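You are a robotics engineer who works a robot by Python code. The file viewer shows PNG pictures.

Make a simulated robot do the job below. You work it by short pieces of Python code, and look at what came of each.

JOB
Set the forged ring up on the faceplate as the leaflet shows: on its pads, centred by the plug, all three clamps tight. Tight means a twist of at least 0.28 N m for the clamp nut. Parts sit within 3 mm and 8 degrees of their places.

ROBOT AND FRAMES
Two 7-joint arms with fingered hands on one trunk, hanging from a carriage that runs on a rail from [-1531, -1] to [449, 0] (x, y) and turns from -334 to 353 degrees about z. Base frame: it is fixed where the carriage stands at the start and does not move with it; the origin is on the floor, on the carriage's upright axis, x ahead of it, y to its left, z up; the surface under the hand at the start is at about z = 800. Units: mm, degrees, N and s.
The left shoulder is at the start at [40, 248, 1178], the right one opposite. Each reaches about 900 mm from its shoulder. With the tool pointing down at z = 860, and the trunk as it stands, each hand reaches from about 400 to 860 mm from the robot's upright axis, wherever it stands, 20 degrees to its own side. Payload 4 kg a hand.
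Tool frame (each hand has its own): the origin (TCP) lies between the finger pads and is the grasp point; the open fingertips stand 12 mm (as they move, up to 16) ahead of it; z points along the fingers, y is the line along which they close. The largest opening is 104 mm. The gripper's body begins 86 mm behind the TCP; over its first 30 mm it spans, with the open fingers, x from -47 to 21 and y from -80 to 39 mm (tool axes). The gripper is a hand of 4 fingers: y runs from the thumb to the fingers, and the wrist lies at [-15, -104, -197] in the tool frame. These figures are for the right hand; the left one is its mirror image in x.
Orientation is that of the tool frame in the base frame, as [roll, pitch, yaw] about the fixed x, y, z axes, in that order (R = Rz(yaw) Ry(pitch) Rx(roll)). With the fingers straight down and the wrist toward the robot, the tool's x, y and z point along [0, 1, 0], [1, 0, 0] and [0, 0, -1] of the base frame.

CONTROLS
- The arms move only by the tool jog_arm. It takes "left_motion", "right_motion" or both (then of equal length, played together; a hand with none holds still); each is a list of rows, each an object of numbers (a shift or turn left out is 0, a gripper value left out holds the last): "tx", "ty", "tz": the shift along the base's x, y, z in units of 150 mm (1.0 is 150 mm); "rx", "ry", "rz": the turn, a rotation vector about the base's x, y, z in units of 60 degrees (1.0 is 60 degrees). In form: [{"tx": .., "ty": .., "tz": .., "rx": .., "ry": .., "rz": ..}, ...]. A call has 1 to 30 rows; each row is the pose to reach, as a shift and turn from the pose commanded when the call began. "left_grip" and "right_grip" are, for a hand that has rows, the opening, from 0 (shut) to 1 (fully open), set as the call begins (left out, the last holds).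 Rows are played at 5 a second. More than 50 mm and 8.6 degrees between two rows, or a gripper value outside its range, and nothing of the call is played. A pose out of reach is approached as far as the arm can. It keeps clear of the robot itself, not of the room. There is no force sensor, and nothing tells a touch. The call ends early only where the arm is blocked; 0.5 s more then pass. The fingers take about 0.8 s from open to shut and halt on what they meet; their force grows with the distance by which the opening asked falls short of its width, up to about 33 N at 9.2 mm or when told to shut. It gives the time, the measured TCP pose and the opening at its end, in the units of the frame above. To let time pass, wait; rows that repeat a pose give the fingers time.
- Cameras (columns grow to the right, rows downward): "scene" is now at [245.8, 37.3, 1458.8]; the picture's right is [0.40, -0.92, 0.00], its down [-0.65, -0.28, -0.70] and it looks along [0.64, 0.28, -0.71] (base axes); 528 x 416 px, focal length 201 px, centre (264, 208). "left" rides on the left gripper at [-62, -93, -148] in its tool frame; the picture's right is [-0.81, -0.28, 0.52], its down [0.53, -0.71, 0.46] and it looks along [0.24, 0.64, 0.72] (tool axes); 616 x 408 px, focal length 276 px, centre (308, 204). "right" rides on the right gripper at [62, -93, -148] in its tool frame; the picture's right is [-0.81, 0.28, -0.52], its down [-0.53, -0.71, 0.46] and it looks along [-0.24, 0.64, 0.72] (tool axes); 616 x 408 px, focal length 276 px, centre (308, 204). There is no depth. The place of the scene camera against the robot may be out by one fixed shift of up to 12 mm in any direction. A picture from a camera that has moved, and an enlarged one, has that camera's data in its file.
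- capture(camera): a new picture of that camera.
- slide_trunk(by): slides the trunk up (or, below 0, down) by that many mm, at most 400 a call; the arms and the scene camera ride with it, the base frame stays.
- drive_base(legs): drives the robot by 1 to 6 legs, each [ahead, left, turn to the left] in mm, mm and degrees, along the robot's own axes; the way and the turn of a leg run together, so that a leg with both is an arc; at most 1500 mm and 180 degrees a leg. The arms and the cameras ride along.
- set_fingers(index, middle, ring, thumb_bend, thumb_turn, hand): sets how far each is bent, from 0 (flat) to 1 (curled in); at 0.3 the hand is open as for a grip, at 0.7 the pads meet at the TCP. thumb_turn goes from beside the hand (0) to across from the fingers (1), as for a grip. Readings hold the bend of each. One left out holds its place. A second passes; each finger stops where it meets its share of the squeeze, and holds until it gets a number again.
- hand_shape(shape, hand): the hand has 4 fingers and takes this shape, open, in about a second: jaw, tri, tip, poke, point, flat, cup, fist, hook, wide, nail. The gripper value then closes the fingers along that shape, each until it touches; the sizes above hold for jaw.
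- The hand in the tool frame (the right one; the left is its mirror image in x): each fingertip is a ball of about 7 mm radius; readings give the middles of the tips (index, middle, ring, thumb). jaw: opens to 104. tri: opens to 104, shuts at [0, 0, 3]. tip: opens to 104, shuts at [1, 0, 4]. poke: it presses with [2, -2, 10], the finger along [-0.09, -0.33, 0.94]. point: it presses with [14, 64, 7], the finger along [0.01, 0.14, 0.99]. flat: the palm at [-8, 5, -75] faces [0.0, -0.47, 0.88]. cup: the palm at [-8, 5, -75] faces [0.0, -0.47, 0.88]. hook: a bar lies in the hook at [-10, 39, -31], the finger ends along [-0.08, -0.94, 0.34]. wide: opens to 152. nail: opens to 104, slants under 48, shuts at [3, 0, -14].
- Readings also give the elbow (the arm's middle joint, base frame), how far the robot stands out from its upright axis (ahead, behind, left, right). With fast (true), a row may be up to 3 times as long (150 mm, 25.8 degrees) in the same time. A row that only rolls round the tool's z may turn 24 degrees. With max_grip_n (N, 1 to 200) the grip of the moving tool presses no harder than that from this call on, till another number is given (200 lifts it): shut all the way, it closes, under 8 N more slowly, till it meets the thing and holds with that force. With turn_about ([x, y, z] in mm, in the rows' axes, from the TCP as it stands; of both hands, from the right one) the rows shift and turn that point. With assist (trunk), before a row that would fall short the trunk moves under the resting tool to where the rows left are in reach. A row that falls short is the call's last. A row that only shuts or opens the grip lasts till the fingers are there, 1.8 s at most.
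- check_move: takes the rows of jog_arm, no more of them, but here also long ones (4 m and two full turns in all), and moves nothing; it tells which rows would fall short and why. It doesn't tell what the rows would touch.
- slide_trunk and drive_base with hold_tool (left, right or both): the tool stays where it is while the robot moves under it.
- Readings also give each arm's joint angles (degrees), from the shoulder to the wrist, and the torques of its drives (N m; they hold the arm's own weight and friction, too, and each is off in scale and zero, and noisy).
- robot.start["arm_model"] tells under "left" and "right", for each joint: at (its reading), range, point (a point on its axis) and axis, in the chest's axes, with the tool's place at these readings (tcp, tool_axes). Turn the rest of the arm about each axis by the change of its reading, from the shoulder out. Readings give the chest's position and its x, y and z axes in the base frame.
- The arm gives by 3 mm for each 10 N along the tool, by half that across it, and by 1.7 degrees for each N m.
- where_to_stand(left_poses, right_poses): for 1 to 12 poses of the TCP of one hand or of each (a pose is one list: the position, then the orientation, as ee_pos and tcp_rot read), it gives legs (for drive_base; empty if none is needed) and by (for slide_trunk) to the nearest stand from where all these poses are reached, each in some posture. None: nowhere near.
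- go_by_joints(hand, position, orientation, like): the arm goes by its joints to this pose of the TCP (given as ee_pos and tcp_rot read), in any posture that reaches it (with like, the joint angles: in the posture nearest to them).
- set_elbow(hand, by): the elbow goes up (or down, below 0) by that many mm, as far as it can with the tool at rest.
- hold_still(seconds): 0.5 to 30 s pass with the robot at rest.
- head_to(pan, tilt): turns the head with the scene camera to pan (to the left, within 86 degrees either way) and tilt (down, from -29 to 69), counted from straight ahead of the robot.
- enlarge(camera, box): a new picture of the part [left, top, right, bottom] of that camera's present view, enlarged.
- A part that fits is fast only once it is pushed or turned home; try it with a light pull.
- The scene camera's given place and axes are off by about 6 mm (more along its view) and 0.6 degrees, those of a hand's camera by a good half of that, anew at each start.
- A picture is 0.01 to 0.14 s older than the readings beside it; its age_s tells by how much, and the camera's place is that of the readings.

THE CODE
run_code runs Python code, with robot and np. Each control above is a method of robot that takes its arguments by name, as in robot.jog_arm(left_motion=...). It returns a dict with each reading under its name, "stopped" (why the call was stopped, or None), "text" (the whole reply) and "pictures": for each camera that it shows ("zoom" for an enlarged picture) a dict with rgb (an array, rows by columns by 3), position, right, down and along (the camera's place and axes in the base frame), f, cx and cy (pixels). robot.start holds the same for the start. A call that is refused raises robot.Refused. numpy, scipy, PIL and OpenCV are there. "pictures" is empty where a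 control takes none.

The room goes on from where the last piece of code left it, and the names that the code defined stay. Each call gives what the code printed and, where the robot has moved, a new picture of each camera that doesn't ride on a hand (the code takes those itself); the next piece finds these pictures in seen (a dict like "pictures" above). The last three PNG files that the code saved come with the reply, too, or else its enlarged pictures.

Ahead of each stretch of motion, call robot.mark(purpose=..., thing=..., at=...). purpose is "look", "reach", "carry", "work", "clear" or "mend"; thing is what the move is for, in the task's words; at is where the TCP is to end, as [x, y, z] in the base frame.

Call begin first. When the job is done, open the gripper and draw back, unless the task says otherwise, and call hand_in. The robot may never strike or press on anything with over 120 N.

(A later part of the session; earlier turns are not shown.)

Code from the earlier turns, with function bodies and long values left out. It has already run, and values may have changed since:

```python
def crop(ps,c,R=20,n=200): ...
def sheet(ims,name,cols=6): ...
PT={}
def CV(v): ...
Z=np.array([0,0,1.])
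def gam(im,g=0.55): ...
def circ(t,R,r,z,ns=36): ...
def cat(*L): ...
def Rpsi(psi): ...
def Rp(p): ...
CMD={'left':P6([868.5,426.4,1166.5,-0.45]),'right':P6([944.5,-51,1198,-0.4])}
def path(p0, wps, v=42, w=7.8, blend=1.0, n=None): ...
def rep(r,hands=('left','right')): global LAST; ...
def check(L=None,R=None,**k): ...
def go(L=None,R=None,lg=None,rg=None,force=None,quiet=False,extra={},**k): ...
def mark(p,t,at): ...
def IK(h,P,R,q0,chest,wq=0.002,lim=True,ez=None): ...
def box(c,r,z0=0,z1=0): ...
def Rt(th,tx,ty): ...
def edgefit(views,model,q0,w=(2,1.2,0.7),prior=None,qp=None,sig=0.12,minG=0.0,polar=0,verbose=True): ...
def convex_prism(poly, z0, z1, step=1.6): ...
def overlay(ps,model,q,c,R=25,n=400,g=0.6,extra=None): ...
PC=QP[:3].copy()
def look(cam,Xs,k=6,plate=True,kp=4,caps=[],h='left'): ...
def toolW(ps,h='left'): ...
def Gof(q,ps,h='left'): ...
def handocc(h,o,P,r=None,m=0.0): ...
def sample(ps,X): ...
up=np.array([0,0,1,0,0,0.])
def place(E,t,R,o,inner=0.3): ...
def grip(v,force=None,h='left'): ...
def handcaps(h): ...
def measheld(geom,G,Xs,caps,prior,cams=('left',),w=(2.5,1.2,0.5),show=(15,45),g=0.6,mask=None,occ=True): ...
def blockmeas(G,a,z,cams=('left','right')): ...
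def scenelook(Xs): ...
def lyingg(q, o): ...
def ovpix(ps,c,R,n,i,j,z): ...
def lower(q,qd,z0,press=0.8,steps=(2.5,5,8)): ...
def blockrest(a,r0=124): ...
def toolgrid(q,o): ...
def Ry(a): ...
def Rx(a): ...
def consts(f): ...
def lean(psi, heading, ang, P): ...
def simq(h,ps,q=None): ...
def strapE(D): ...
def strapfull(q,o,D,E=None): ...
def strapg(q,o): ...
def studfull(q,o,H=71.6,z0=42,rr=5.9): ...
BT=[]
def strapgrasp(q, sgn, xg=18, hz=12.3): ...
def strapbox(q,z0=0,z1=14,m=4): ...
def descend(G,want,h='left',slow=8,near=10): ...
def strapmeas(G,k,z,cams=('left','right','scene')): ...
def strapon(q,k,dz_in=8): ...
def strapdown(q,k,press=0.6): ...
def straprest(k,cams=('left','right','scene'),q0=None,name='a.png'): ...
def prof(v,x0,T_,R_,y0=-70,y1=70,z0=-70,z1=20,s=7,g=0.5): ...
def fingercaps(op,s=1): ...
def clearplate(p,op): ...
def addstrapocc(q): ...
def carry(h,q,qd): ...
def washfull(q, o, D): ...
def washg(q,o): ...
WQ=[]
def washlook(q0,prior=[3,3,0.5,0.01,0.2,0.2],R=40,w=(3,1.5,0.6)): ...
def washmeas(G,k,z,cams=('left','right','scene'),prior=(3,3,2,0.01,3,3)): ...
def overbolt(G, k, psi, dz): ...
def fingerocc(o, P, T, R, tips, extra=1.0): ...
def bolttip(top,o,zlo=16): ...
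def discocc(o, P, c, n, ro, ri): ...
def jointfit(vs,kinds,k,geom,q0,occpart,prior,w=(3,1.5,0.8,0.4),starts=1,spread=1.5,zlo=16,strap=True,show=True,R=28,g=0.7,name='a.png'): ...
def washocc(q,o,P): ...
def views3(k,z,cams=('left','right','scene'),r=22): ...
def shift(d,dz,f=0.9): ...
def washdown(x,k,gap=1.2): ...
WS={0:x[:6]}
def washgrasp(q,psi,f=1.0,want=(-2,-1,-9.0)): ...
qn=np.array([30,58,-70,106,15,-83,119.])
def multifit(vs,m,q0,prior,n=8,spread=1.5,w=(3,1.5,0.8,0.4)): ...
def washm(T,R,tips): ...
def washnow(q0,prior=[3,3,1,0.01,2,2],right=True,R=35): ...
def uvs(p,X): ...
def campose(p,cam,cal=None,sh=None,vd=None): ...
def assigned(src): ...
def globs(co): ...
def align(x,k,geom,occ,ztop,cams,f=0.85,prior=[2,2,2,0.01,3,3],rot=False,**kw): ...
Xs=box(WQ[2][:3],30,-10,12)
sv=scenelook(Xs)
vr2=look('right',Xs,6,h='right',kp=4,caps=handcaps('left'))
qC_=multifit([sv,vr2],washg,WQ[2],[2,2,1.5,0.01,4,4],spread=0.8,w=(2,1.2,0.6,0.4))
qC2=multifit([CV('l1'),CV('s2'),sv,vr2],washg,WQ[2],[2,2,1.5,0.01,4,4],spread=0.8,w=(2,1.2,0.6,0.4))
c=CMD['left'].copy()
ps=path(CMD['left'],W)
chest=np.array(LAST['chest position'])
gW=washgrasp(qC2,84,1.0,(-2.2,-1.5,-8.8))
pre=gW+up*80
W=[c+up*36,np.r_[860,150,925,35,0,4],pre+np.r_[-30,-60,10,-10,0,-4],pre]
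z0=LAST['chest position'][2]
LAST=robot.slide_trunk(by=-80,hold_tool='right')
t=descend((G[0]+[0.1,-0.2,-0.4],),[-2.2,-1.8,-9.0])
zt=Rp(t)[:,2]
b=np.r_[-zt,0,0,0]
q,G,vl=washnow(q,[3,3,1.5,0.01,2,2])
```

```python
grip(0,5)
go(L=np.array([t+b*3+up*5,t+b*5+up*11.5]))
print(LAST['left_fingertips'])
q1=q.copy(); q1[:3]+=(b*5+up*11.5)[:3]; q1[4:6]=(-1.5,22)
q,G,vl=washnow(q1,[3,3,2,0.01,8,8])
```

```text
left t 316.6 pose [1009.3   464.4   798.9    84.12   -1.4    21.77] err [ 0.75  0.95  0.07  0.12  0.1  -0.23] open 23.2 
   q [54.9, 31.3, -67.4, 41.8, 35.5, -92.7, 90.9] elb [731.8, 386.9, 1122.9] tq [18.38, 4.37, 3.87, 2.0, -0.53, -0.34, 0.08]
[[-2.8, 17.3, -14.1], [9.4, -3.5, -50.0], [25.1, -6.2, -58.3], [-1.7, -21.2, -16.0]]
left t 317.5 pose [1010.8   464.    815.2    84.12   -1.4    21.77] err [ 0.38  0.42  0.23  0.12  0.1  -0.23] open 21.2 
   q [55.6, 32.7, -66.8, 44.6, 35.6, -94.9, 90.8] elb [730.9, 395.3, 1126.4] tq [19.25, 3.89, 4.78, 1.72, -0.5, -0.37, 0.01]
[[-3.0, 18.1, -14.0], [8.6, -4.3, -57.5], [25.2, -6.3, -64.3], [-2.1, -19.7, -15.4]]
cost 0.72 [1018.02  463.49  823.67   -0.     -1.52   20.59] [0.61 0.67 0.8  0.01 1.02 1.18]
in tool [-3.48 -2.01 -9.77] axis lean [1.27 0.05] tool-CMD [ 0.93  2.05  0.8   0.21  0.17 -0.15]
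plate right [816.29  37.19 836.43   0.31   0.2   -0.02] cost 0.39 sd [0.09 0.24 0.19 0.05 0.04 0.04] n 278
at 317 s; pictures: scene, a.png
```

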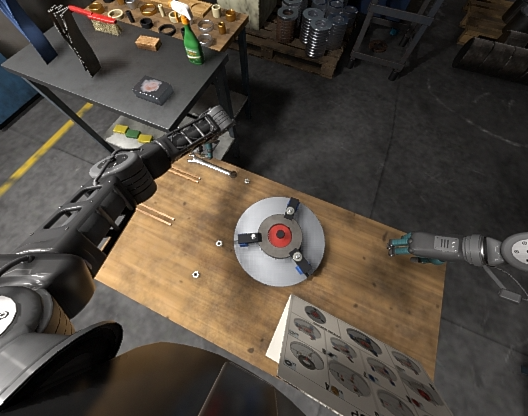

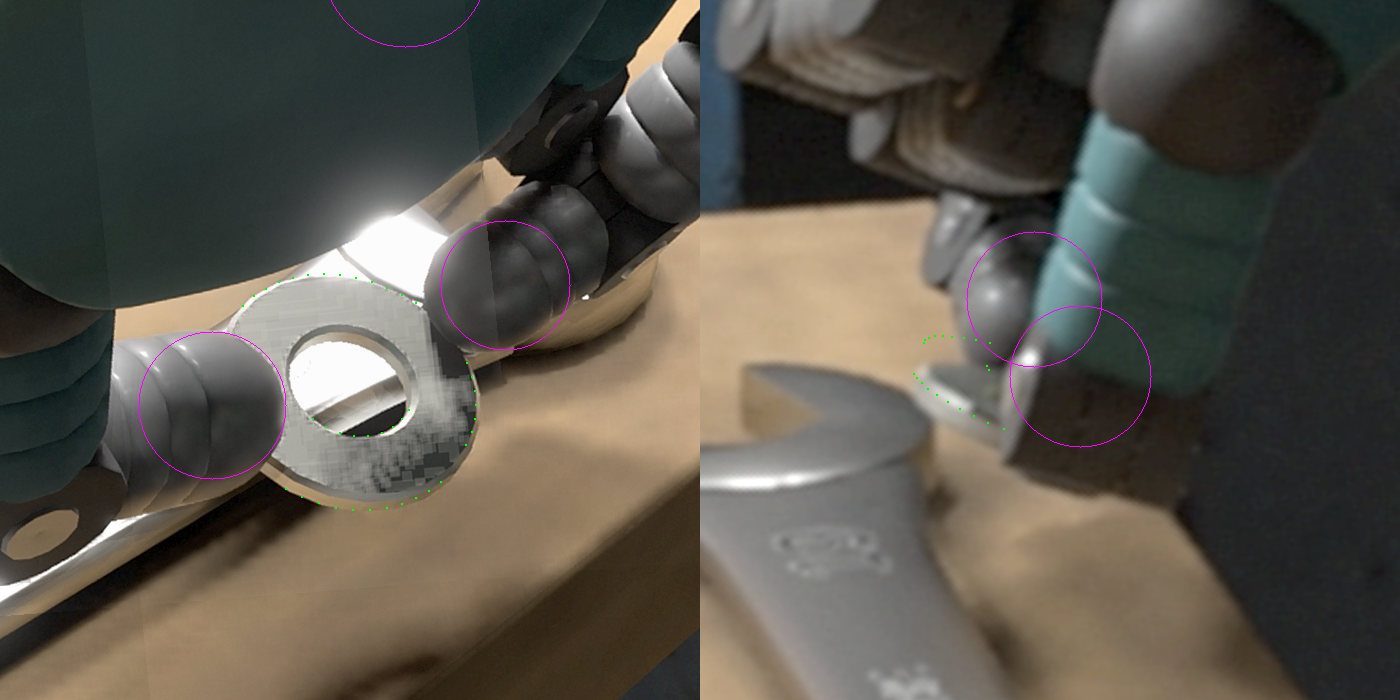

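```python
chest=np.array(LAST['chest position'])
def sweep(P,ch,q0,psi0,step,n=40):
    q=q0.copy(); out=[]; psi=psi0
    for i in range(n):
        qn_,e,el=IK('left',P,Rpsi(psi),q,ch)
        if e>0.5 or (i and np.abs(qn_-q).max()>45): break
        out.append(np.r_[psi,qn_,el]); q=qn_; psi+=step
    return np.array(out)
qs=np.array([42,35,-88,118,8,-85,75.])
for dz in (0,80,160,240):
  for k_ in range(3):
    P=np.r_[BT[k_][:2],900]
    a=sweep(P,chest+Z*dz,qs,-20,10); b_=sweep(P,chest+Z*dz,qs,-20,-10)
    print(dz,k_,'psi',a[-1,0],b_[-1,0],'hi',a[-1,1:8].round(0),'lo',b_[-1,1:8].round(0),'max j6',b_[:,6].max().round(0),'max j4',b_[:,4].max().round(0))
```

```text
0 0 psi 90.0 -240.0 hi [  71.    8.  -97.   82.   64. -115.  166.] lo [  76.    4. -101.   70.   86. -111. -171.] max j6 -46.0 max j4 115.0
0 1 psi 70.0 -270.0 hi [  73.   25. -107.  122.   58. -115.  172.] lo [  87.   18. -118.  116.   81. -102. -169.] max j6 -39.0 max j4 141.0
0 2 psi 60.0 -270.0 hi [  -7.  -21.  -49.  102.  -61. -115.   85.] lo [  80.   -6. -110.   92.   86. -108. -169.] max j6 -46.0 max j4 127.0
80 0 psi 100.0 -230.0 hi [  56.    3.  -86.   68.   49. -115.  166.] lo [  72.   -2. -109.   56.   91. -101. -169.] max j6 -32.0 max j4 106.0
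80 1 psi 100.0 -280.0 hi [ -11.  -20.  -25.  104.  -59. -115.  107.] lo [  89.    6. -135.  110.   77.  -85. -172.] max j6 -21.0 max j4 130.0
80 2 psi 70.0 -270.0 hi [  -2.  -18.  -49.   89.  -49. -115.  105.] lo [  79.  -13. -124.   82.   89.  -95. -171.] max j6 -28.0 max j4 117.0
160 0 psi 140.0 -210.0 hi [  40.  -21.  -22.   28.   -7. -109.  170.] lo [  62.  -13. -115.   24.  102.  -94. -170.] max j6 -15.0 max j4 94.0
160 1 psi 120.0 -350.0 hi [  -5.  -19.  -18.   87.  -46. -115.  133.] lo [  79.   15. -147.  115. -162.   76.  -31.] max j6 79.0 max j4 117.0
160 2 psi 100.0 -90.0 hi [   6.  -23.  -40.   66.  -36. -115.  140.] lo [  76.   16. -133.   96.   47.  -11.   22.] max j6 -11.0 max j4 105.0
240 0 psi 90.0 -130.0 hi [ 35. -16. -59.  29.   0. -91. 141.] lo [  60.   -6. -147.   23.   -7.   61.   49.] max j6 61.0 max j4 78.0
240 1 psi 160.0 -340.0 hi [   7.  -19.   -5.   65.  -24. -111.  172.] lo [  68.    9. -147.   98. -159.   73.  -25.] max j6 76.0 max j4 101.0
240 2 psi 120.0 -370.0 hi [  23.  -23.  -48.   35.   -3. -103.  171.] lo [  68.   -8. -147.   87. -161.   62.  -42.] max j6 85.0 max j4 89.0
at 317 s; pictures: none, as the robot has not moved
```

```python
k=1
G=(np.array([-2.6,-1.3,-8.4]),G[1])
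h=overbolt(G,k,20,7.5)
mark('carry','third washer',(h-up*22)[:3])
LAST=robot.slide_trunk(by=60,hold_tool='right'); print(LAST['stopped'],LAST['chest position'])
CMD['left'][2]+=60
c=CMD['left'].copy()
W=[np.r_[880,270,920,48,-1,9],h+up*8,h]
check(L=W)
go(L=W,v=38)
cams=('left','right')
vs=views3(k,BT[k][2]+7.5,cams)
x=jointfit(vs,list(cams),k,washg,np.r_[BT[k]+Z*7.5,0,0,0],washocc,[3,3,3,0.01,4,4],starts=7)
```

```text
None [442.0, -0.1, 1340.9]
{'left': 13} every row is in reach
left fingertips at the last pose, as now bent (base frame): [[795.0, 119.0, 919.0], [771.0, 122.0, 963.0], [763.0, 138.0, 971.0], [758.0, 107.0, 921.0]]
left t 322.4 pose [777.8  116.1  905.4   20.     1.38   0.29] err [ 1.42 -0.13 -1.1  -0.    0.17 -0.09] open 21.2 
   q [36.4, 41.9, -87.7, 129.6, 2.4, -101.0, 104.0] elb [643.4, 440.2, 1132.4] tq [9.24, 2.35, 5.21, 5.41, -0.53, -0.06, 0.13]
cost 0.53 part [777.16 110.28 916.23   0.     2.18   3.22] bolt [775.61 112.59] offs [ 0.4  0.3 -0.8  0.2  0.  -0.1] part-bolt [ 1.56 -2.31  8.89]
at 322 s; pictures: scene, a.png
```

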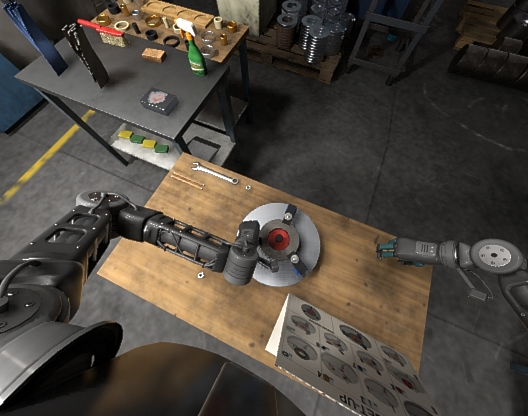

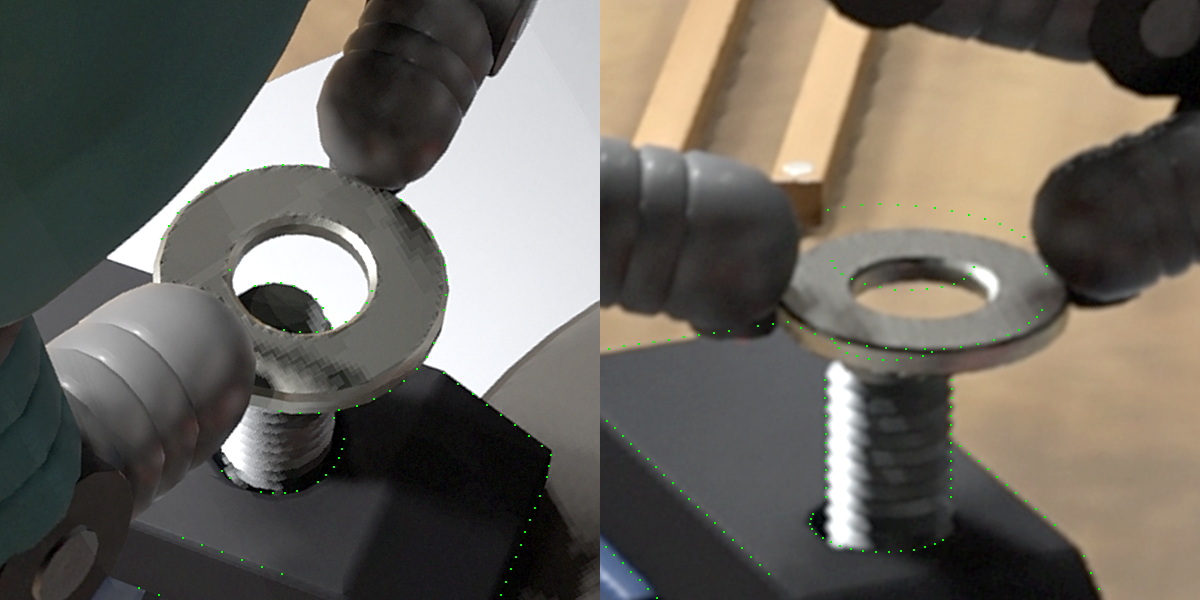

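```python
def rayfit(vs,cams,k,geom,x,occ,prior,ds=(-3,-1.5,0,1.5,3,4.5),**kw):
    o=np.array(vs[0][0]['position']); r_=x[:3]-o; r_/=np.linalg.norm(r_); out=[]
    import io,contextlib
    for d_ in ds:
        q0=x[:6].copy(); q0[:3]+=r_*d_
        with contextlib.redirect_stdout(io.StringIO()):
            y=jointfit(vs,list(cams),k,geom,q0,occ,prior,w=(1.6,0.8,0.4),show=False,**kw)
        out.append((edgefit.cost,y))
    out.sort(key=lambda a:a[0]); print([(round(a,2),round(b[2],1)) for a,b in out])
    return jointfit(vs,list(cams),k,geom,out[0][1][:6],occ,prior,w=(0.8,0.4),**kw)
x=rayfit(vs,cams,k,washg,x,washocc,[3,3,3,0.01,4,4])
```

```text
[(0.53, np.float64(917.0)), (0.54, np.float64(916.5)), (0.54, np.float64(916.4)), (0.55, np.float64(913.7)), (0.56, np.float64(913.7)), (0.66, np.float64(916.0))]
cost 0.51 part [776.98 110.02 916.76   0.     2.42   3.63] bolt [775.64 112.73] offs [ 0.5  0.4 -1.   0.2  0.1 -0.1] part-bolt [ 1.34 -2.7   9.42]
at 322 s; pictures: a.png
```

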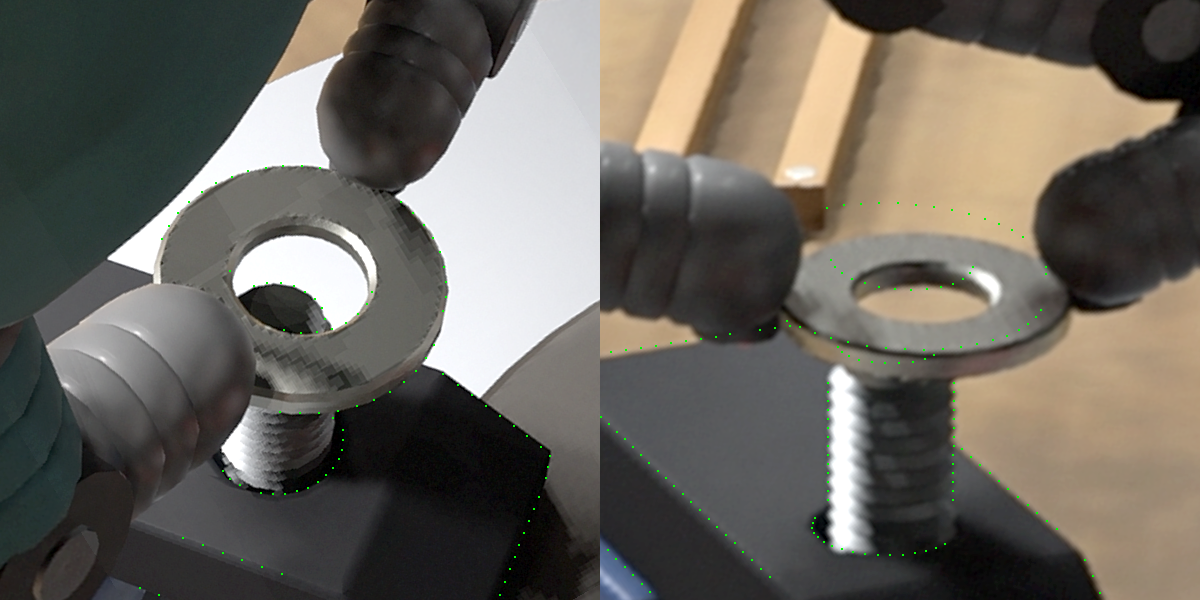

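```python
def edgescore(v,E,h=0.35):
    P,Tn,N,use=E; o=np.array(v[0]['position']); P=P[use]; Tn=Tn[use]
    if len(P)<3: return 1.0
    d=P-o; L=np.linalg.norm(d,axis=1); n=np.cross(Tn,d); n/=np.linalg.norm(n,axis=1)[:,None]+1e-9
    hh=max(h,L.mean()/1100)
    a=np.sqrt(np.nan_to_num(sample(v,P+n*hh))); b=np.sqrt(np.nan_to_num(sample(v,P-n*hh)))
    return np.minimum(np.linalg.norm(a-b,axis=1),3.5).mean()
def rayfit(vs,cams,k,geom,x,occ,prior,ds=(-3,-1.5,0,1.5,3,4.5),**kw):
    o=np.array(vs[0][0]['position']); r_=x[:3]-o; r_/=np.linalg.norm(r_); out=[]
    import io,contextlib
    T,Rr=toolW(vs[0]); tips=LAST['left_fingertips']
    for d_ in ds:
        q0=x[:6].copy(); q0[:3]+=r_*d_
        with contextlib.redirect_stdout(io.StringIO()):
            y=jointfit(vs,list(cams),k,geom,q0,occ,prior,w=(1.6,0.8,0.4),show=False,**kw)
        sc=[]
        for i,v in enumerate(vs):
            oo=np.array(v[0]['position']); E=geom(y[:6],oo); ok=E[3]&fingerocc(oo,E[0],T,Rr,tips)
            if cams[i]!='right': ok&=handocc('left',oo,E[0])
            sc.append(edgescore(v,(E[0]+y[8+3*i:11+3*i],E[1],E[2],ok)))
        out.append((-np.log(sc).sum(),y,sc))
    out.sort(key=lambda a:a[0]); print([(np.round(s,2).tolist(),round(float(b[2]),1)) for a,b,s in out])
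    return jointfit(vs,list(cams),k,geom,out[0][1][:6],occ,prior,w=(0.6,0.4),**kw)
x=rayfit(vs,cams,k,washg,x,washocc,[3,3,3,0.01,4,4],ds=(-1.5,0,1.5,3,4.5,6))
```

```text
[([3.33, 3.0], 913.7), ([3.33, 3.0], 913.7), ([3.18, 2.3], 916.0), ([3.2, 2.14], 916.0), ([3.31, 1.97], 916.4), ([3.32, 1.91], 916.6)]
cost 0.48 part [778.64 111.83 913.21  -0.     3.47   2.04] bolt [775.62 112.5 ] offs [ 0.3  0.1 -0.3  0.2  0.1 -0.1] part-bolt [ 3.02 -0.68  5.87]
at 322 s; pictures: a.png
```

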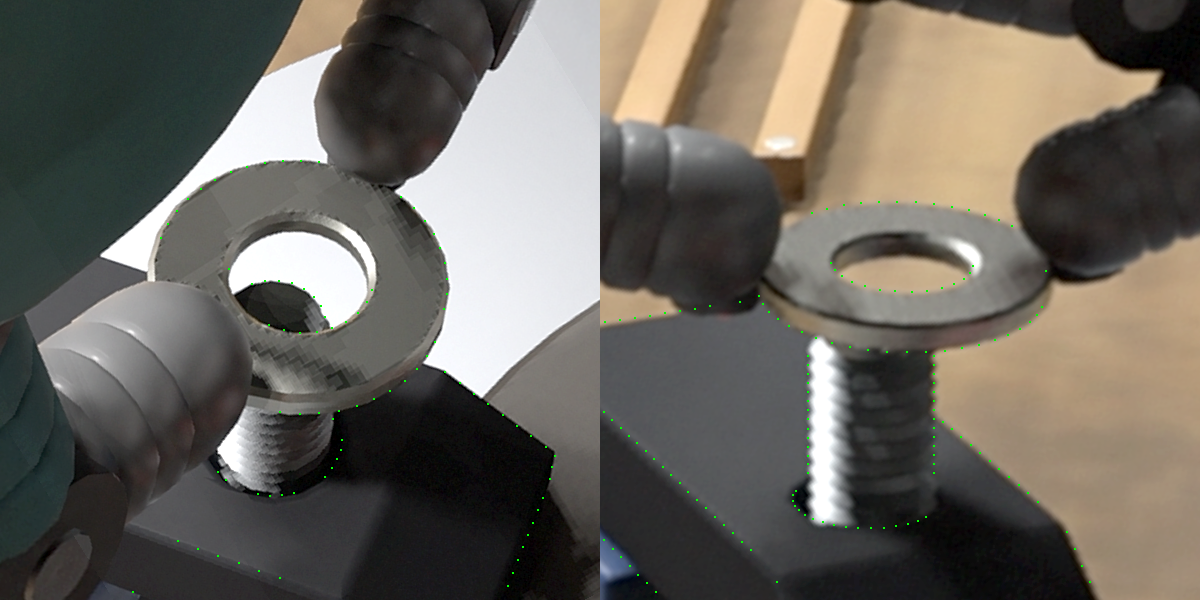

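```python
def align(x,k,geom,occ,ztop,cams,f=0.85,prior=[2,2,2,0.01,3,3],dtilt=0,**kw):
    t=shift(x[6:8]-x[:2],BT[k][2]+ztop-x[2],f); c=CMD['left'].copy()
    m1=t.copy(); m1[2]=c[2]+0.4*(t[2]-c[2])
    go(L=np.array([m1,t]))
    vs=views3(k,BT[k][2]+ztop,cams); align.vs=vs
    import io,contextlib
    with contextlib.redirect_stdout(io.StringIO()):
        y=jointfit(vs,list(cams),k,geom,np.r_[x[6:8],BT[k][2]+ztop,x[3:6]],occ,prior,starts=3,spread=1,show=False,**kw)
    return rayfit(vs,cams,k,geom,y,occ,prior,ds=(-3,-1.5,0,1.5,3),**kw)
x=align(x,k,washg,washocc,4.0,cams,f=0.8)
```

```text
left t 323.0 pose [775.7  115.5  903.2   20.     1.26   0.35] err [ 1.73 -1.27 -1.43 -0.    0.05 -0.03] open 20.7 
   q [36.1, 42.0, -87.9, 129.7, 2.1, -101.0, 104.2] elb [642.0, 441.8, 1131.9] tq [8.22, 2.0, 4.18, 5.81, -0.67, -0.23, 0.15]
[([3.15, 3.0], 912.6), ([3.14, 2.99], 912.7), ([3.15, 2.98], 912.6), ([3.13, 2.18], 915.1), ([3.14, 2.15], 914.9)]
cost 0.42 part [776.68 112.23 912.19   0.     3.22   2.86] bolt [775.7  112.33] offs [ 0.1  0.  -0.   0.2  0.1 -0.1] part-bolt [ 0.98 -0.1   4.85]
at 323 s; pictures: scene, a.png
```

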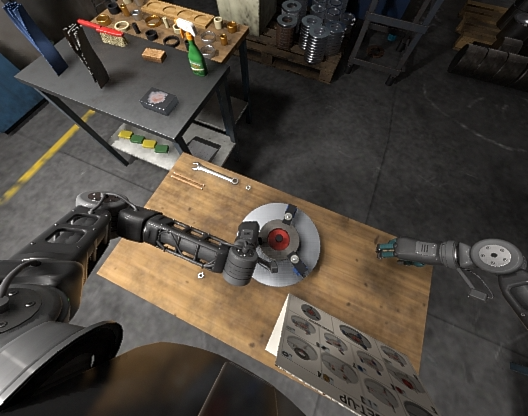

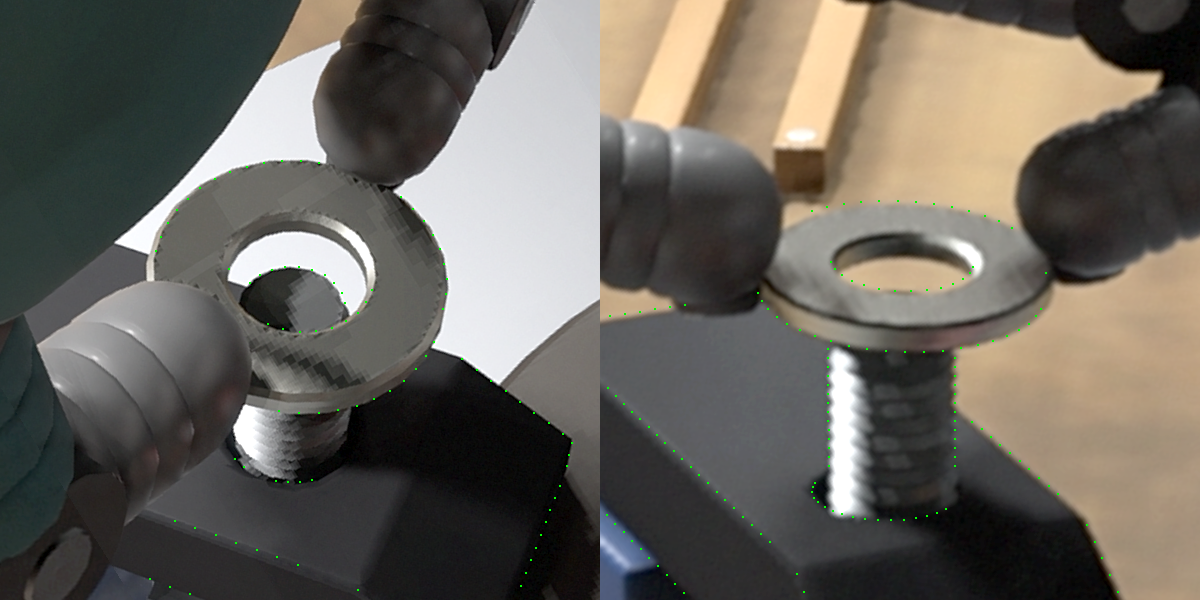

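```python
c=CMD['left'].copy(); t=shift(x[6:8]-x[:2],0,0.95); d=x[2]-2.9-(PC[2]+54)-1.5
go(L=np.array([t-up*z for z in (0.7,2.2,4,6.5,d*0.58,d*0.8,d)]))
vs=views3(k,x[2]-d,cams)
x=jointfit(vs,list(cams),k,washg,np.r_[x[6:8],x[2]-d,0,x[4:6]],washocc,[2,2,2,0.01,3,3],starts=4,spread=1,name='b.png')
if x[2]<PC[2]+62 and x[2]>PC[2]+55:
    mark('clear','third washer',(CMD['left']+up*40)[:3])
    grip(38/104,200)
    vs=views3(k,PC[2]+57,cams)
    x=jointfit(vs,list(cams),k,washg,np.r_[x[6:8],PC[2]+57,0,0,0],washocc,[2,2,2,0.01,3,3],starts=3,spread=1)
    BT[k][:2]=x[6:8]; WS[k]=x[:6]
```

```text
left t 324.9 pose [773.1  116.4  885.8   20.     1.26   0.35] err [ 0.06 -0.47 -0.27 -0.    0.05 -0.03] open 21.2 
   q [35.6, 41.6, -89.6, 127.2, 0.8, -98.9, 105.5] elb [639.9, 441.8, 1127.7] tq [8.61, 2.52, 4.38, 6.03, -0.66, -0.16, 0.05]
cost 0.67 part [775.02 112.45 893.48   0.     3.04   1.79] bolt [775.6  112.42] offs [-0.1 -0.1  0.5  0.3  0.  -0.1] part-bolt [ -0.58   0.03 -13.86]
left t 326.2 pose [773.1  116.5  886.    20.     1.26   0.35] err [ 0.06 -0.37 -0.07 -0.    0.05 -0.03] open 37.9 
   q [35.6, 41.6, -89.6, 127.2, 0.8, -98.9, 105.5] elb [639.9, 441.8, 1127.7] tq [8.96, 2.02, 4.63, 5.6, -0.64, -0.14, 0.04]
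[[-2.1, 27.0, -14.6], [9.1, -3.8, -48.4], [25.4, -6.7, -55.9], [-1.0, -27.2, -15.0]]
cost 0.60 part [775.41 113.3  892.13  -0.    -1.63   2.45] bolt [775.57 112.59] offs [ 0.4  0.2 -0.4  0.2  0.  -0.2] part-bolt [ -0.15   0.72 -15.21]
at 326 s; pictures: scene, b.png, a.png
```

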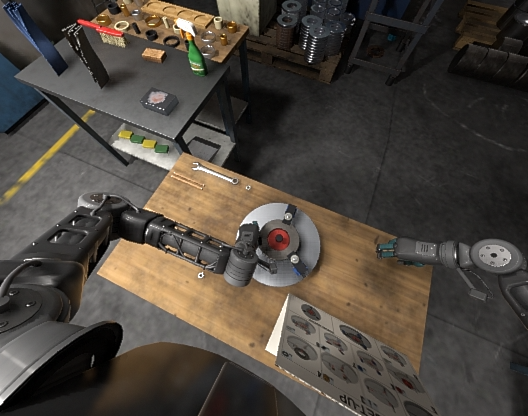

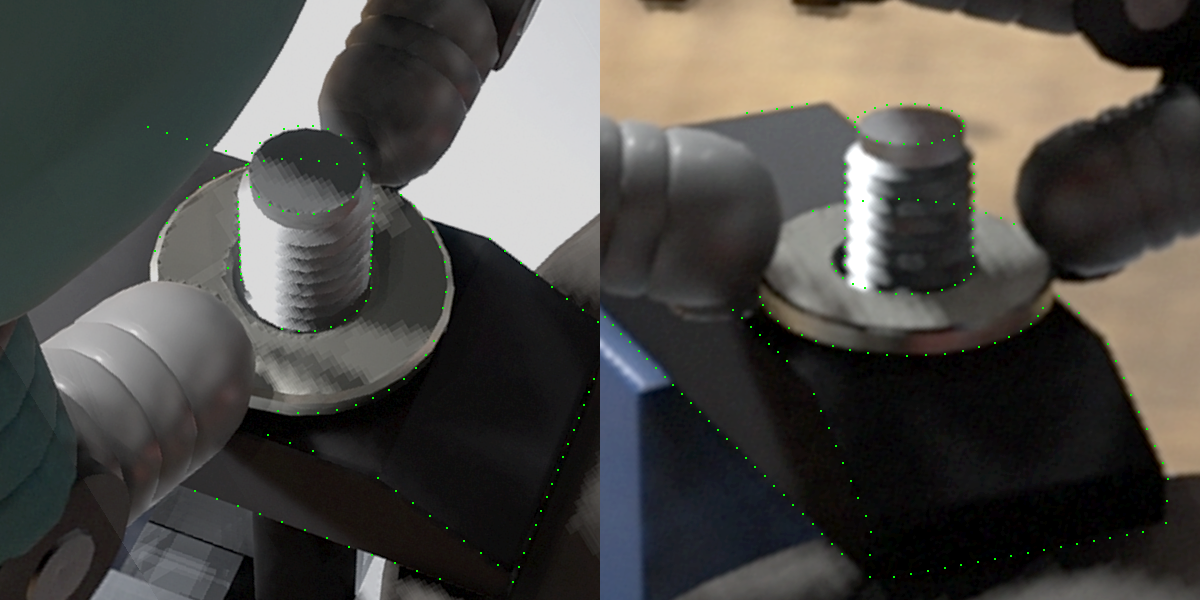

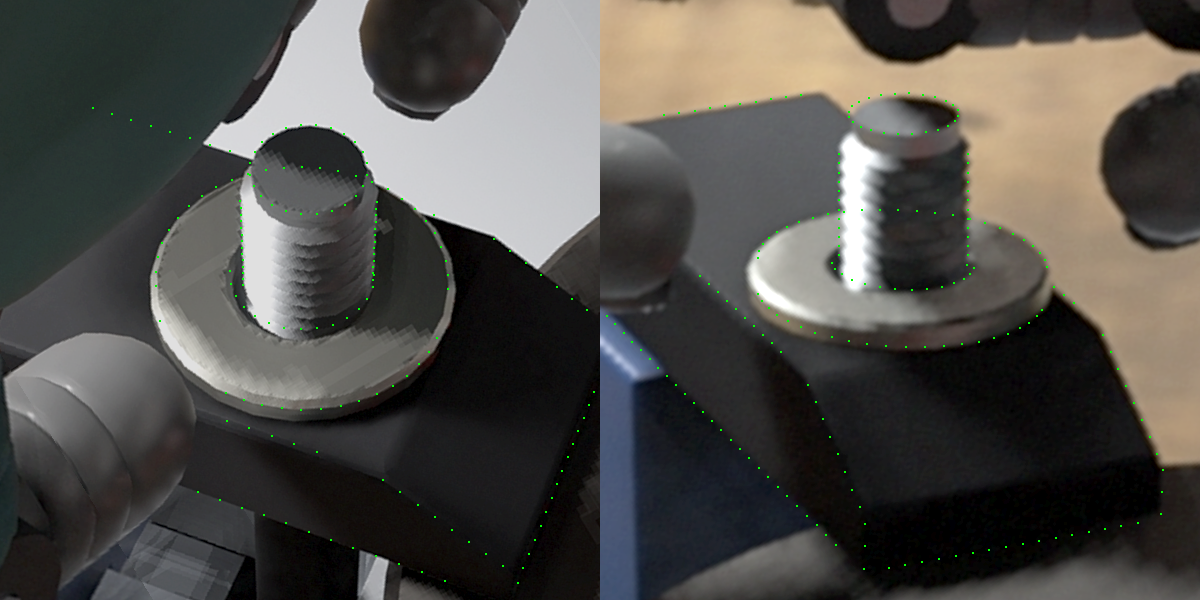

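```python
def nutE(D):
    af,H,ri=D; R=af/2/np.cos(np.radians(30))
    return convex_prism([(R*np.cos(np.radians(a)),R*np.sin(np.radians(a))) for a in range(30,390,60)],-H,0,1.5)
def nutfull(q,o,D,E=None):
    # origin: centre of the TOP face; q[3] = heading of a flat's normal
    R=Rt(*q[3:6]); t=np.array(q[:3])
    A=place(nutE(D) if E is None else E,t,R,o,inner=0.15)
    c=circ(t,R,D[2],0,24)
    return cat(A,(c[0],c[1],c[2],np.ones(24,bool)))
NP=[PT['nutB'],PT['nutC'],PT['nutA']]
sv=scenelook(np.vstack([box(p,18,-10,2) for p in NP]))
VN={n:CV(n) for n in ('s2','l0','l1','l2','l3')}; VN['now']=sv
ims=[]
for p in NP:
    for n,v in VN.items():
        ims.append(gam(crop(v,p,20,250),0.8))
sheet(ims,'a.png',6)
```

```text
plate scene [819.58  36.26 833.98   0.22  -0.01   0.05] cost 0.13 sd [0.3  0.17 0.58 0.12 0.14 0.14] n 107
at 326 s; pictures: a.png
```

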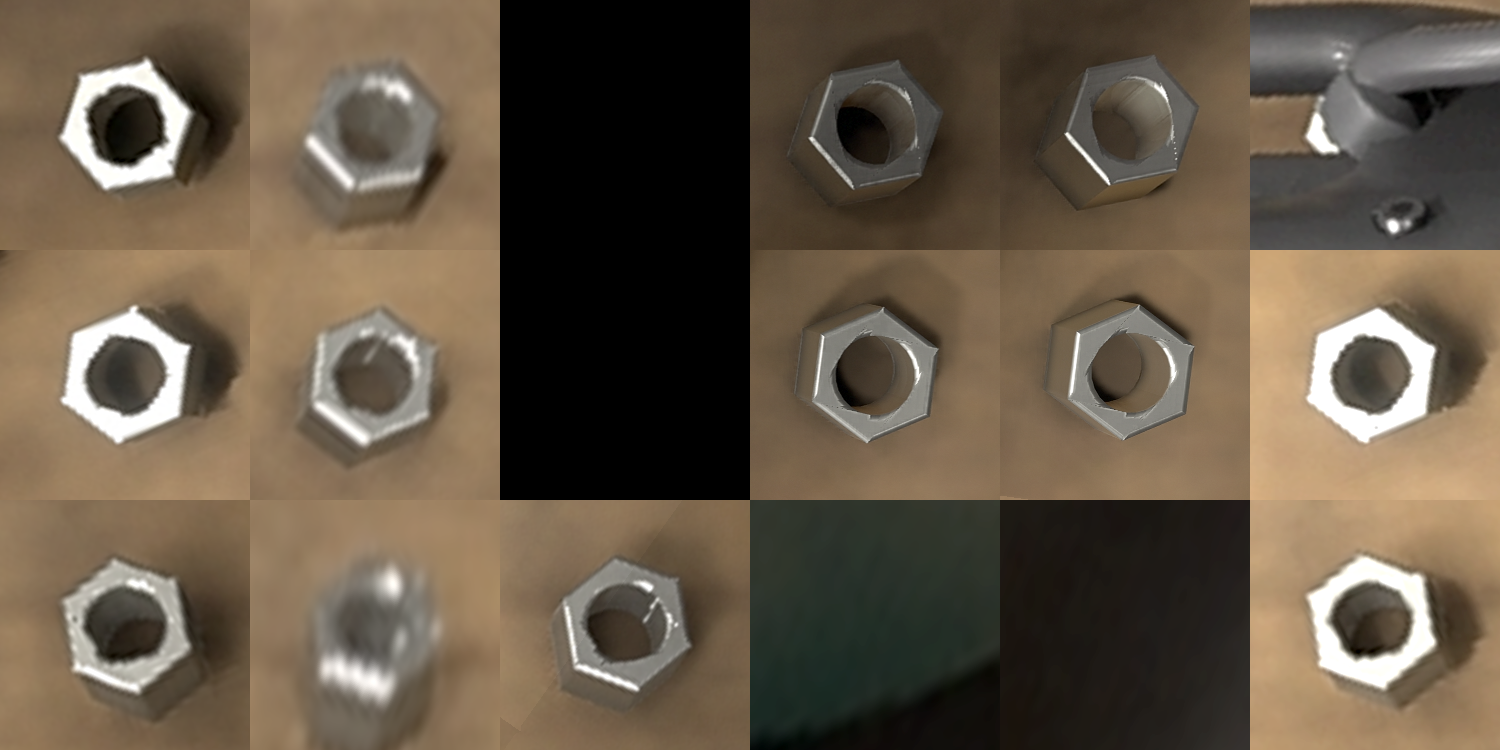

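```python
NQ=[]; ims=[]
for p,th,vv in zip(NP,(13.4,23.3,38.4),(('s2','l2','l3'),('s2','l2','l3','now'),('s2','l1','now'))):
    vs_=[VN[n] for n in vv]
    m=lambda x,o:nutfull(np.r_[x[:4],0,0],o,x[4:])
    y=edgefit(vs_,m,np.r_[p[:2],809.2,th,19,10,6.2],w=(1.5,0.8,0.4),prior=[1,1,1,4,0.5,1,0.5]); NQ.append(y)
    ims+=[overlay(v,m,y,y[:3]-Z*4,18,330,0.8) for v in vs_[:3]]
sheet(ims,'a.png',3)
```

```text
Traceback (most recent call last):
  File "code205", line 6, in <module>
    y=edgefit(vs_,m,np.r_[p[:2],809.2,th,19,10,6.2],w=(1.5,0.8,0.4),prior=[1,1,1,4,0.5,1,0.5]); NQ.append(y)
  File "code30", line 28, in edgefit
    s=opt.least_squares(res,q,diff_step=None,x_scale=1.0);q=s.x
  File "code30", line 25, in res
    r=[(((model(x,o)[0]-Q)*m).sum(1)/sg)[ok] for o,ok,Q,m,sg in data]
          ~~~~~~~~~~~~~^~
ValueError: operands could not be broadcast together with shapes (150,3) (144,3)
at 326 s; pictures: none, as the robot has not moved
```

```python
NE0=nutE([19,10,6.2])
def nutE2(D): return (NE0[0]*np.array([D[0]/19,D[0]/19,D[1]/10]),)+tuple(NE0[1:])
NQ=[]; ims=[]
for p,th,vv in zip(NP,(13.4,23.3,38.4),(('s2','l2','l3'),('s2','l2','l3','now'),('s2','l1','now'))):
    vs_=[VN[n] for n in vv]
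    m=lambda x,o:nutfull(np.r_[x[:4],0,0],o,x[4:],nutE2(x[4:]))
    y=edgefit(vs_,m,np.r_[p[:2],809.2,th,19,10,6.2],w=(1.5,0.8,0.4),prior=[1,1,1,4,0.5,1,0.5]); NQ.append(y)
    ims+=[overlay(v,m,y,y[:3]-Z*4,18,330,0.8) for v in vs_[:3]]
sheet(ims,'a.png',3)
```

```text
fit [718.75 227.71 809.95  10.76  18.61  10.65   6.49] sd [0.07 0.08 0.16 0.61 0.07 0.17 0.05] n [91, 99, 99] med 0.67
fit [593.02 248.75 809.69  22.83  18.25   9.6    6.55] sd [0.03 0.06 0.15 0.49 0.05 0.21 0.05] n [98, 91, 99, 91] med 0.37
fit [991.16 247.38 808.93  39.67  18.58   9.52   6.3 ] sd [0.14 0.08 0.28 1.28 0.14 0.4  0.11] n [94, 98, 99] med 0.19
at 326 s; pictures: a.png
```

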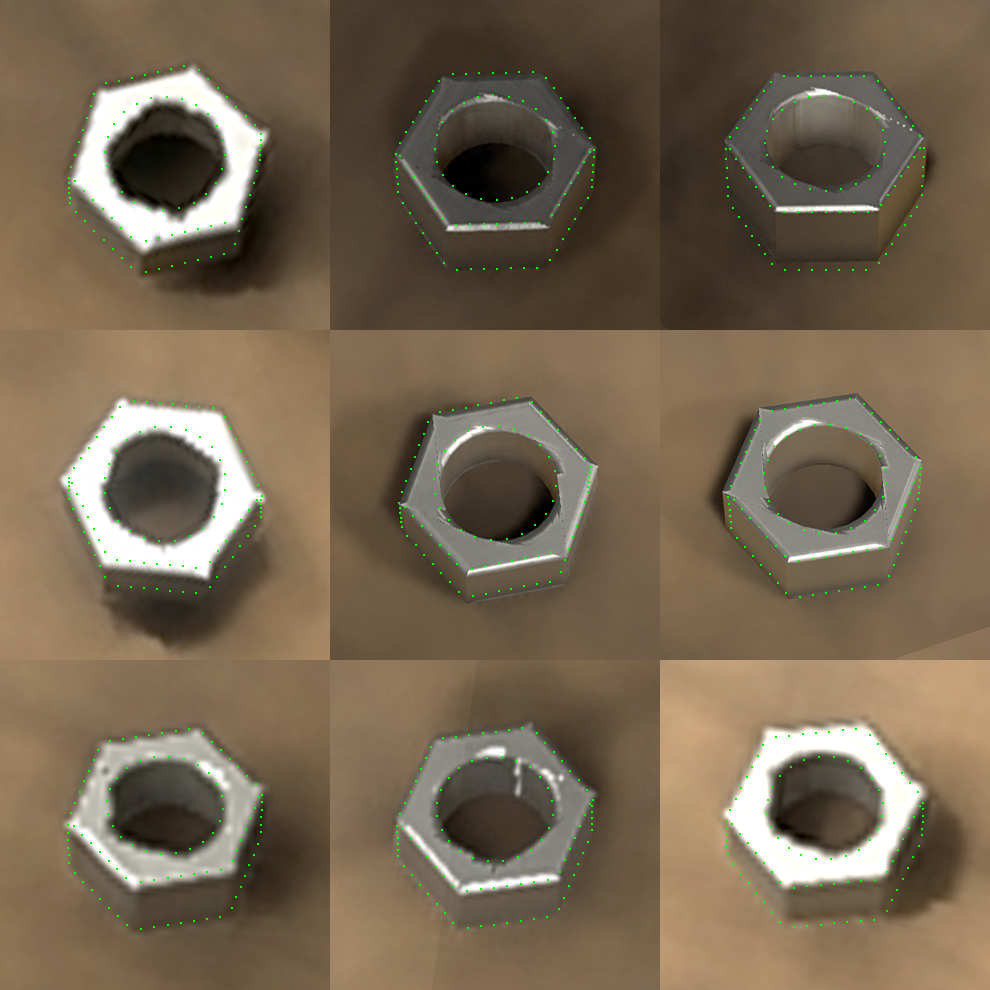

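```python
ND=np.array([18.7,9.9,6.35]); NE=nutE2(ND)
def nutg(q,o): return nutfull(q,o,ND,NE)
NQ=[np.r_[y[:2],809.1,y[3],0,0] for y in NQ]
def partm(geom,T,R,tips):
    c={}
    def m(q,o):
        P,Tn,N,use=geom(q,o); key=tuple(np.round(o))+tuple(np.round(q[:3]))+(round(q[3]/5),)
        if key not in c:
            c[key]=fingerocc(o,P,T,R,tips)
            if np.linalg.norm(o-T)<220: c[key]&=handocc('left',o,P)
        return P,Tn,N,use&c[key]
    return m
def nutnow(q0,prior=[3,3,0.5,4,0.3,0.3],R=32,n=5,right=False):
    vl=look('left',box(q0[:3],30,-14,25),5,plate=False)
    T_,R_=toolW(vl); tips=LAST['left_fingertips']; m=partm(nutg,T_,R_,tips)
    q=multifit([vl],m,q0,prior,n=n,w=(2.5,1.5,0.8,0.4)); G=Gof(q,vl)
    tw=np.array([T_+R_@np.array(t) for t in tips])
    ims=[overlay(vl,m,q,q[:3]+Z*2,R,700,0.7,extra=tw)]
    if right:
        vr=look('right',box(q0[:3],45,-10,40),6,h='right',kp=4,caps=handcaps('left'))
        ims.append(overlay(vr,m,q,q[:3]+Z*2,R,700,0.7,extra=tw))
    sheet(ims,'a.png'); return q,G,vl
qN=NQ[0]
gN=np.r_[qN[:2],799.15+11.6,qN[3],0,0]
c=CMD['left'].copy()
W=[c+up*34,np.r_[735,205,905,14,0,0],gN+up*52]
check(L=W)
mark('reach','first nut',gN[:3])
go(L=W)
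LAST=robot.hand_shape(shape='tip',hand='left'); print(LAST['left_fingertips'],LAST['left_opening'])
go(L=[(gN+up*22,10)],lg=32/104)
print(LAST['left_fingertips'])
q,G,vl=nutnow(qN)
```

```text
{'left': 7} every row is in reach
left fingertips at the last pose, as now bent (base frame): [[746.0, 231.0, 876.0], [713.0, 236.0, 910.0], [707.0, 251.0, 918.0], [693.0, 222.0, 877.0]]
left t 328.0 pose [720.   227.5  862.6   10.6    0.12  -0.08] err [ 1.25 -0.21 -0.15 -0.16  0.12 -0.08] open 38.1 
   q [30.3, 68.1, -95.8, 136.1, -11.7, -75.4, 105.4] elb [561.3, 535.1, 1212.2] tq [5.27, 6.35, 3.51, 5.62, -0.51, -0.27, 0.01]
[[-0.5, 57.3, 1.9], [9.1, -3.8, -48.4], [25.4, -6.7, -55.9], [-0.7, -58.3, 1.4]] 92.2
left t 330.6 pose [719.5  229.   833.1   10.6    0.12  -0.08] err [ 0.75  1.29  0.35 -0.16  0.12 -0.08] open 29.7 
   q [29.8, 65.4, -97.8, 130.8, -13.9, -73.4, 107.9] elb [565.1, 529.1, 1199.2] tq [5.7, 6.27, 2.99, 5.42, -0.61, -0.26, 0.03]
[[0.2, 21.7, 4.3], [8.8, -3.5, -47.3], [25.4, -6.7, -55.9], [0.6, -23.9, 3.1]]
cost 0.97 [719.55 226.96 809.02  12.68  -0.02   0.01] [0.21 0.18 0.43 0.86 0.28 0.29]
in tool [-0.68 -0.88 25.33] axis lean [0.11 0.29] tool-CMD [ 1.42  0.02  1.6  -0.01  0.13 -0.26]
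at 331 s; pictures: scene, a.png
```

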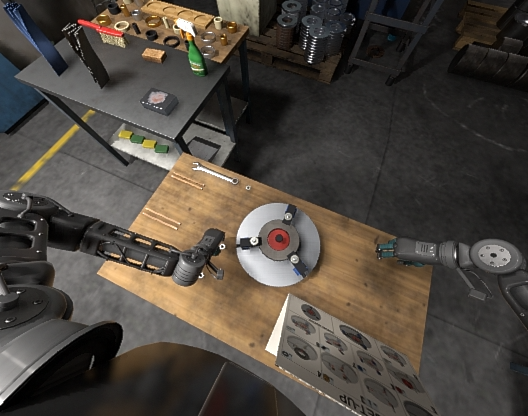

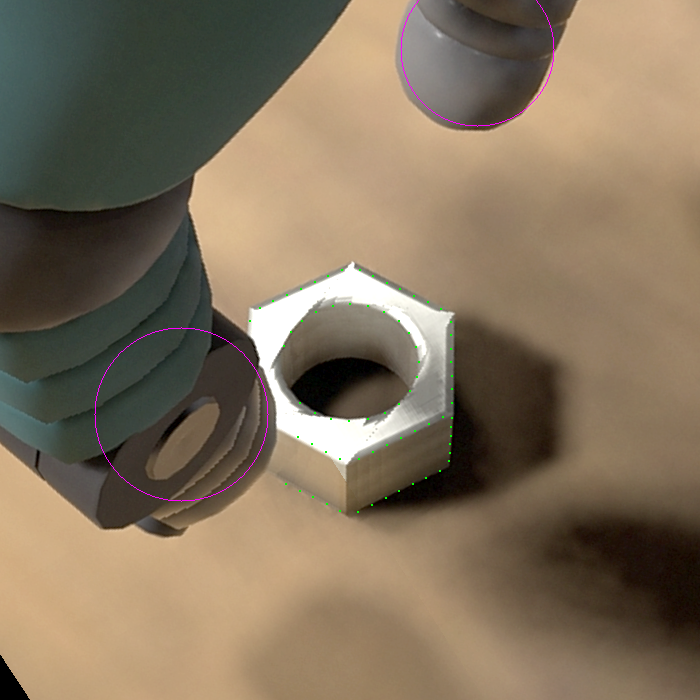

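```python
t=descend(G,[0,-1.0,1.5]); t[3]+=1.0
go(L=np.array([t+up*13,t+up*6,t+up*2,t]))
print(LAST['left_fingertips'])
grip(0,8)
go(L=np.array([t+up*7,t+up*15]))
print(LAST['left_fingertips'])
q,G,vl=nutnow(q+up*15,[3,3,3,5,6,6])
```

```text
left t 331.7 pose [719.4  229.2  812.6   11.6   -0.08  -0.12] err [ 0.4   2.14  3.68 -0.16 -0.08 -0.12] open 31.0 
   q [28.2, 63.0, -97.5, 126.7, -15.0, -72.6, 109.8] elb [568.1, 523.7, 1187.3] tq [4.37, 7.18, 1.55, 2.37, 0.27, 0.07, -0.1]
[[0.2, 21.7, 4.3], [8.8, -3.5, -47.3], [25.4, -6.7, -55.9], [0.6, -23.9, 3.1]]
left t 332.4 pose [722.1  226.8  812.8   11.5   -0.06  -0.22] err [ 3.1  -0.26  3.88 -0.26 -0.06 -0.22] open 19.1 
   q [28.3, 63.0, -97.4, 126.7, -15.1, -72.5, 109.8] elb [568.1, 523.7, 1187.3] tq [2.13, 6.18, 0.63, 3.1, 0.57, -0.1, -0.12]
[[0.3, 16.1, 3.4], [8.8, -3.5, -47.3], [25.4, -6.7, -55.9], [0.6, -18.3, 3.1]]
left t 333.4 pose [719.2  227.3  823.2   11.6    0.1    0.02] err [ 0.2   0.24 -0.72 -0.16  0.1   0.02] open 15.1 
   q [28.4, 64.0, -97.0, 128.9, -14.4, -73.6, 108.9] elb [564.5, 525.4, 1191.7] tq [6.05, 6.3, 3.33, 5.45, -0.56, -0.19, 0.0]
[[-0.2, 13.1, 4.3], [8.0, -4.1, -53.3], [25.0, -6.7, -61.3], [0.2, -15.2, 2.5]]
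cost 0.77 [717.16 227.34 822.04  11.19  -1.96   2.68] [0.58 0.48 1.06 1.13 0.79 1.48]
in tool [-0.43 -1.93  1.45] axis lean [1.42 3.29] tool-CMD [-0.04  1.09 -0.43  0.01  0.1  -0.26]
at 333 s; pictures: scene, a.png
```

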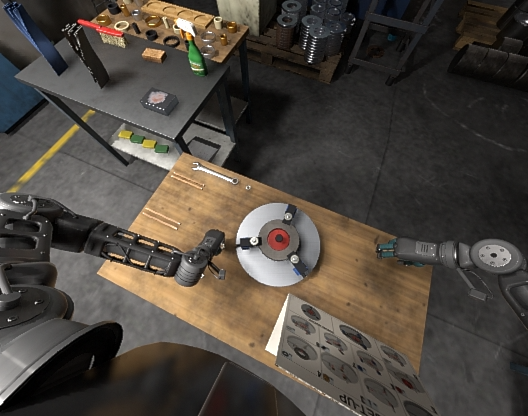

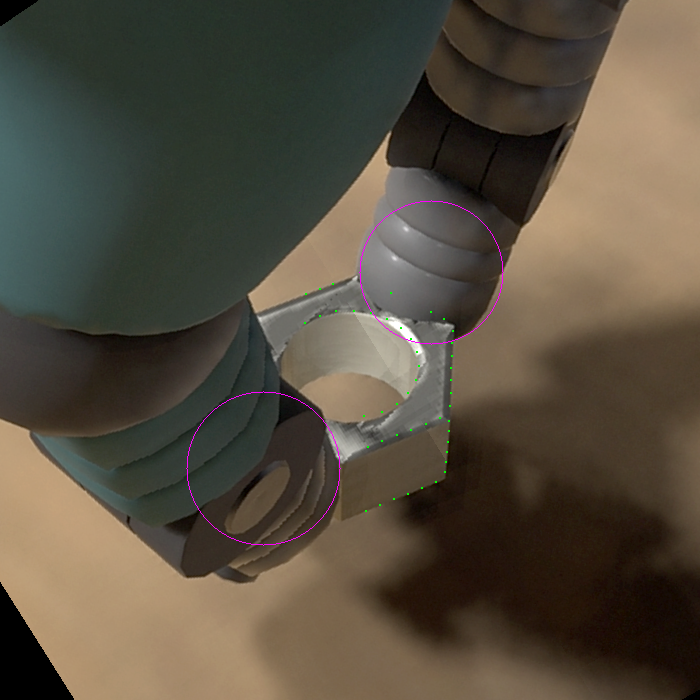

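```python
k=1
Gn=(np.array([0.0,-1.2,2.8]),G[1])
h=overbolt(Gn,k,60,9.9+4.5); h[4:]*=0.6; h[:3]=BT[k]+Z*14.4-Rp(h)@Gn[0]
print(h)
c=CMD['left'].copy()
W=[c+up*40,np.r_[750,165,932,42,0,0],h+up*5,h]
check(L=W)
mark('carry','first nut',(h-up*6)[:3])
go(L=W,v=34)
def nutocc(q,o,P):
    n=Rt(0,q[4],q[5])[:,2]
    return ~(discocc(o,P,q[:3],n,11,5.9)|discocc(o,P,q[:3]-n*9.9,n,11,5.9)|discocc(o,P,q[:3]-n*5,n,11,5.9))
cams=('left','right')
vs=views3(k,BT[k][2]+14.4,cams)
q0=np.r_[BT[k]+Z*14.4,q[3]+60-c[3],0,0]
x=jointfit(vs,list(cams),k,nutg,q0,nutocc,[3,3,3,4,4,4],starts=6,show=False,zlo=13)
x=rayfit(vs,cams,k,nutg,x,nutocc,[3,3,3,4,4,4],ds=(-3,-1.5,0,1.5,3,4.5),zlo=13)
```

```text
[776.15 113.52 924.58  60.     2.14  -0.25]
{'left': 10} every row is in reach
left fingertips at the last pose, as now bent (base frame): [[783.0, 125.0, 921.0], [767.0, 112.0, 977.0], [751.0, 118.0, 985.0], [768.0, 100.0, 921.0]]
left t 336.4 pose [776.3  113.8  923.4   59.79   1.96  -0.21] err [ 0.15  0.28 -1.18 -0.21 -0.18  0.04] open 15.0 
   q [65.7, 26.0, -108.4, 120.6, 44.2, -115.3, 160.6] elb [763.4, 361.2, 1205.6] tq [12.78, -1.11, 6.11, 3.3, -0.12, -0.72, 0.1]
cost 0.56 part [777.03 115.46 919.56  58.84  -0.81  -0.41] bolt [775.52 112.51] offs [ 0.6 -0.7 -0.3  0.3  0.1 -0.1] part-bolt [ 1.52  2.94 12.23]
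[([3.36, 3.22], 919.5), ([3.36, 3.22], 919.4), ([3.37, 3.21], 919.3), ([3.36, 3.21], 919.4), ([3.36, 3.21], 919.4), ([3.33, 1.73], 917.3)]
cost 0.52 part [777.58 113.62 920.26  60.54  -0.96   1.03] bolt [775.82 112.23] offs [-0.   0.3  0.3  0.1  0.1 -0. ] part-bolt [ 1.76  1.39 12.92]
at 336 s; pictures: scene, a.png
```

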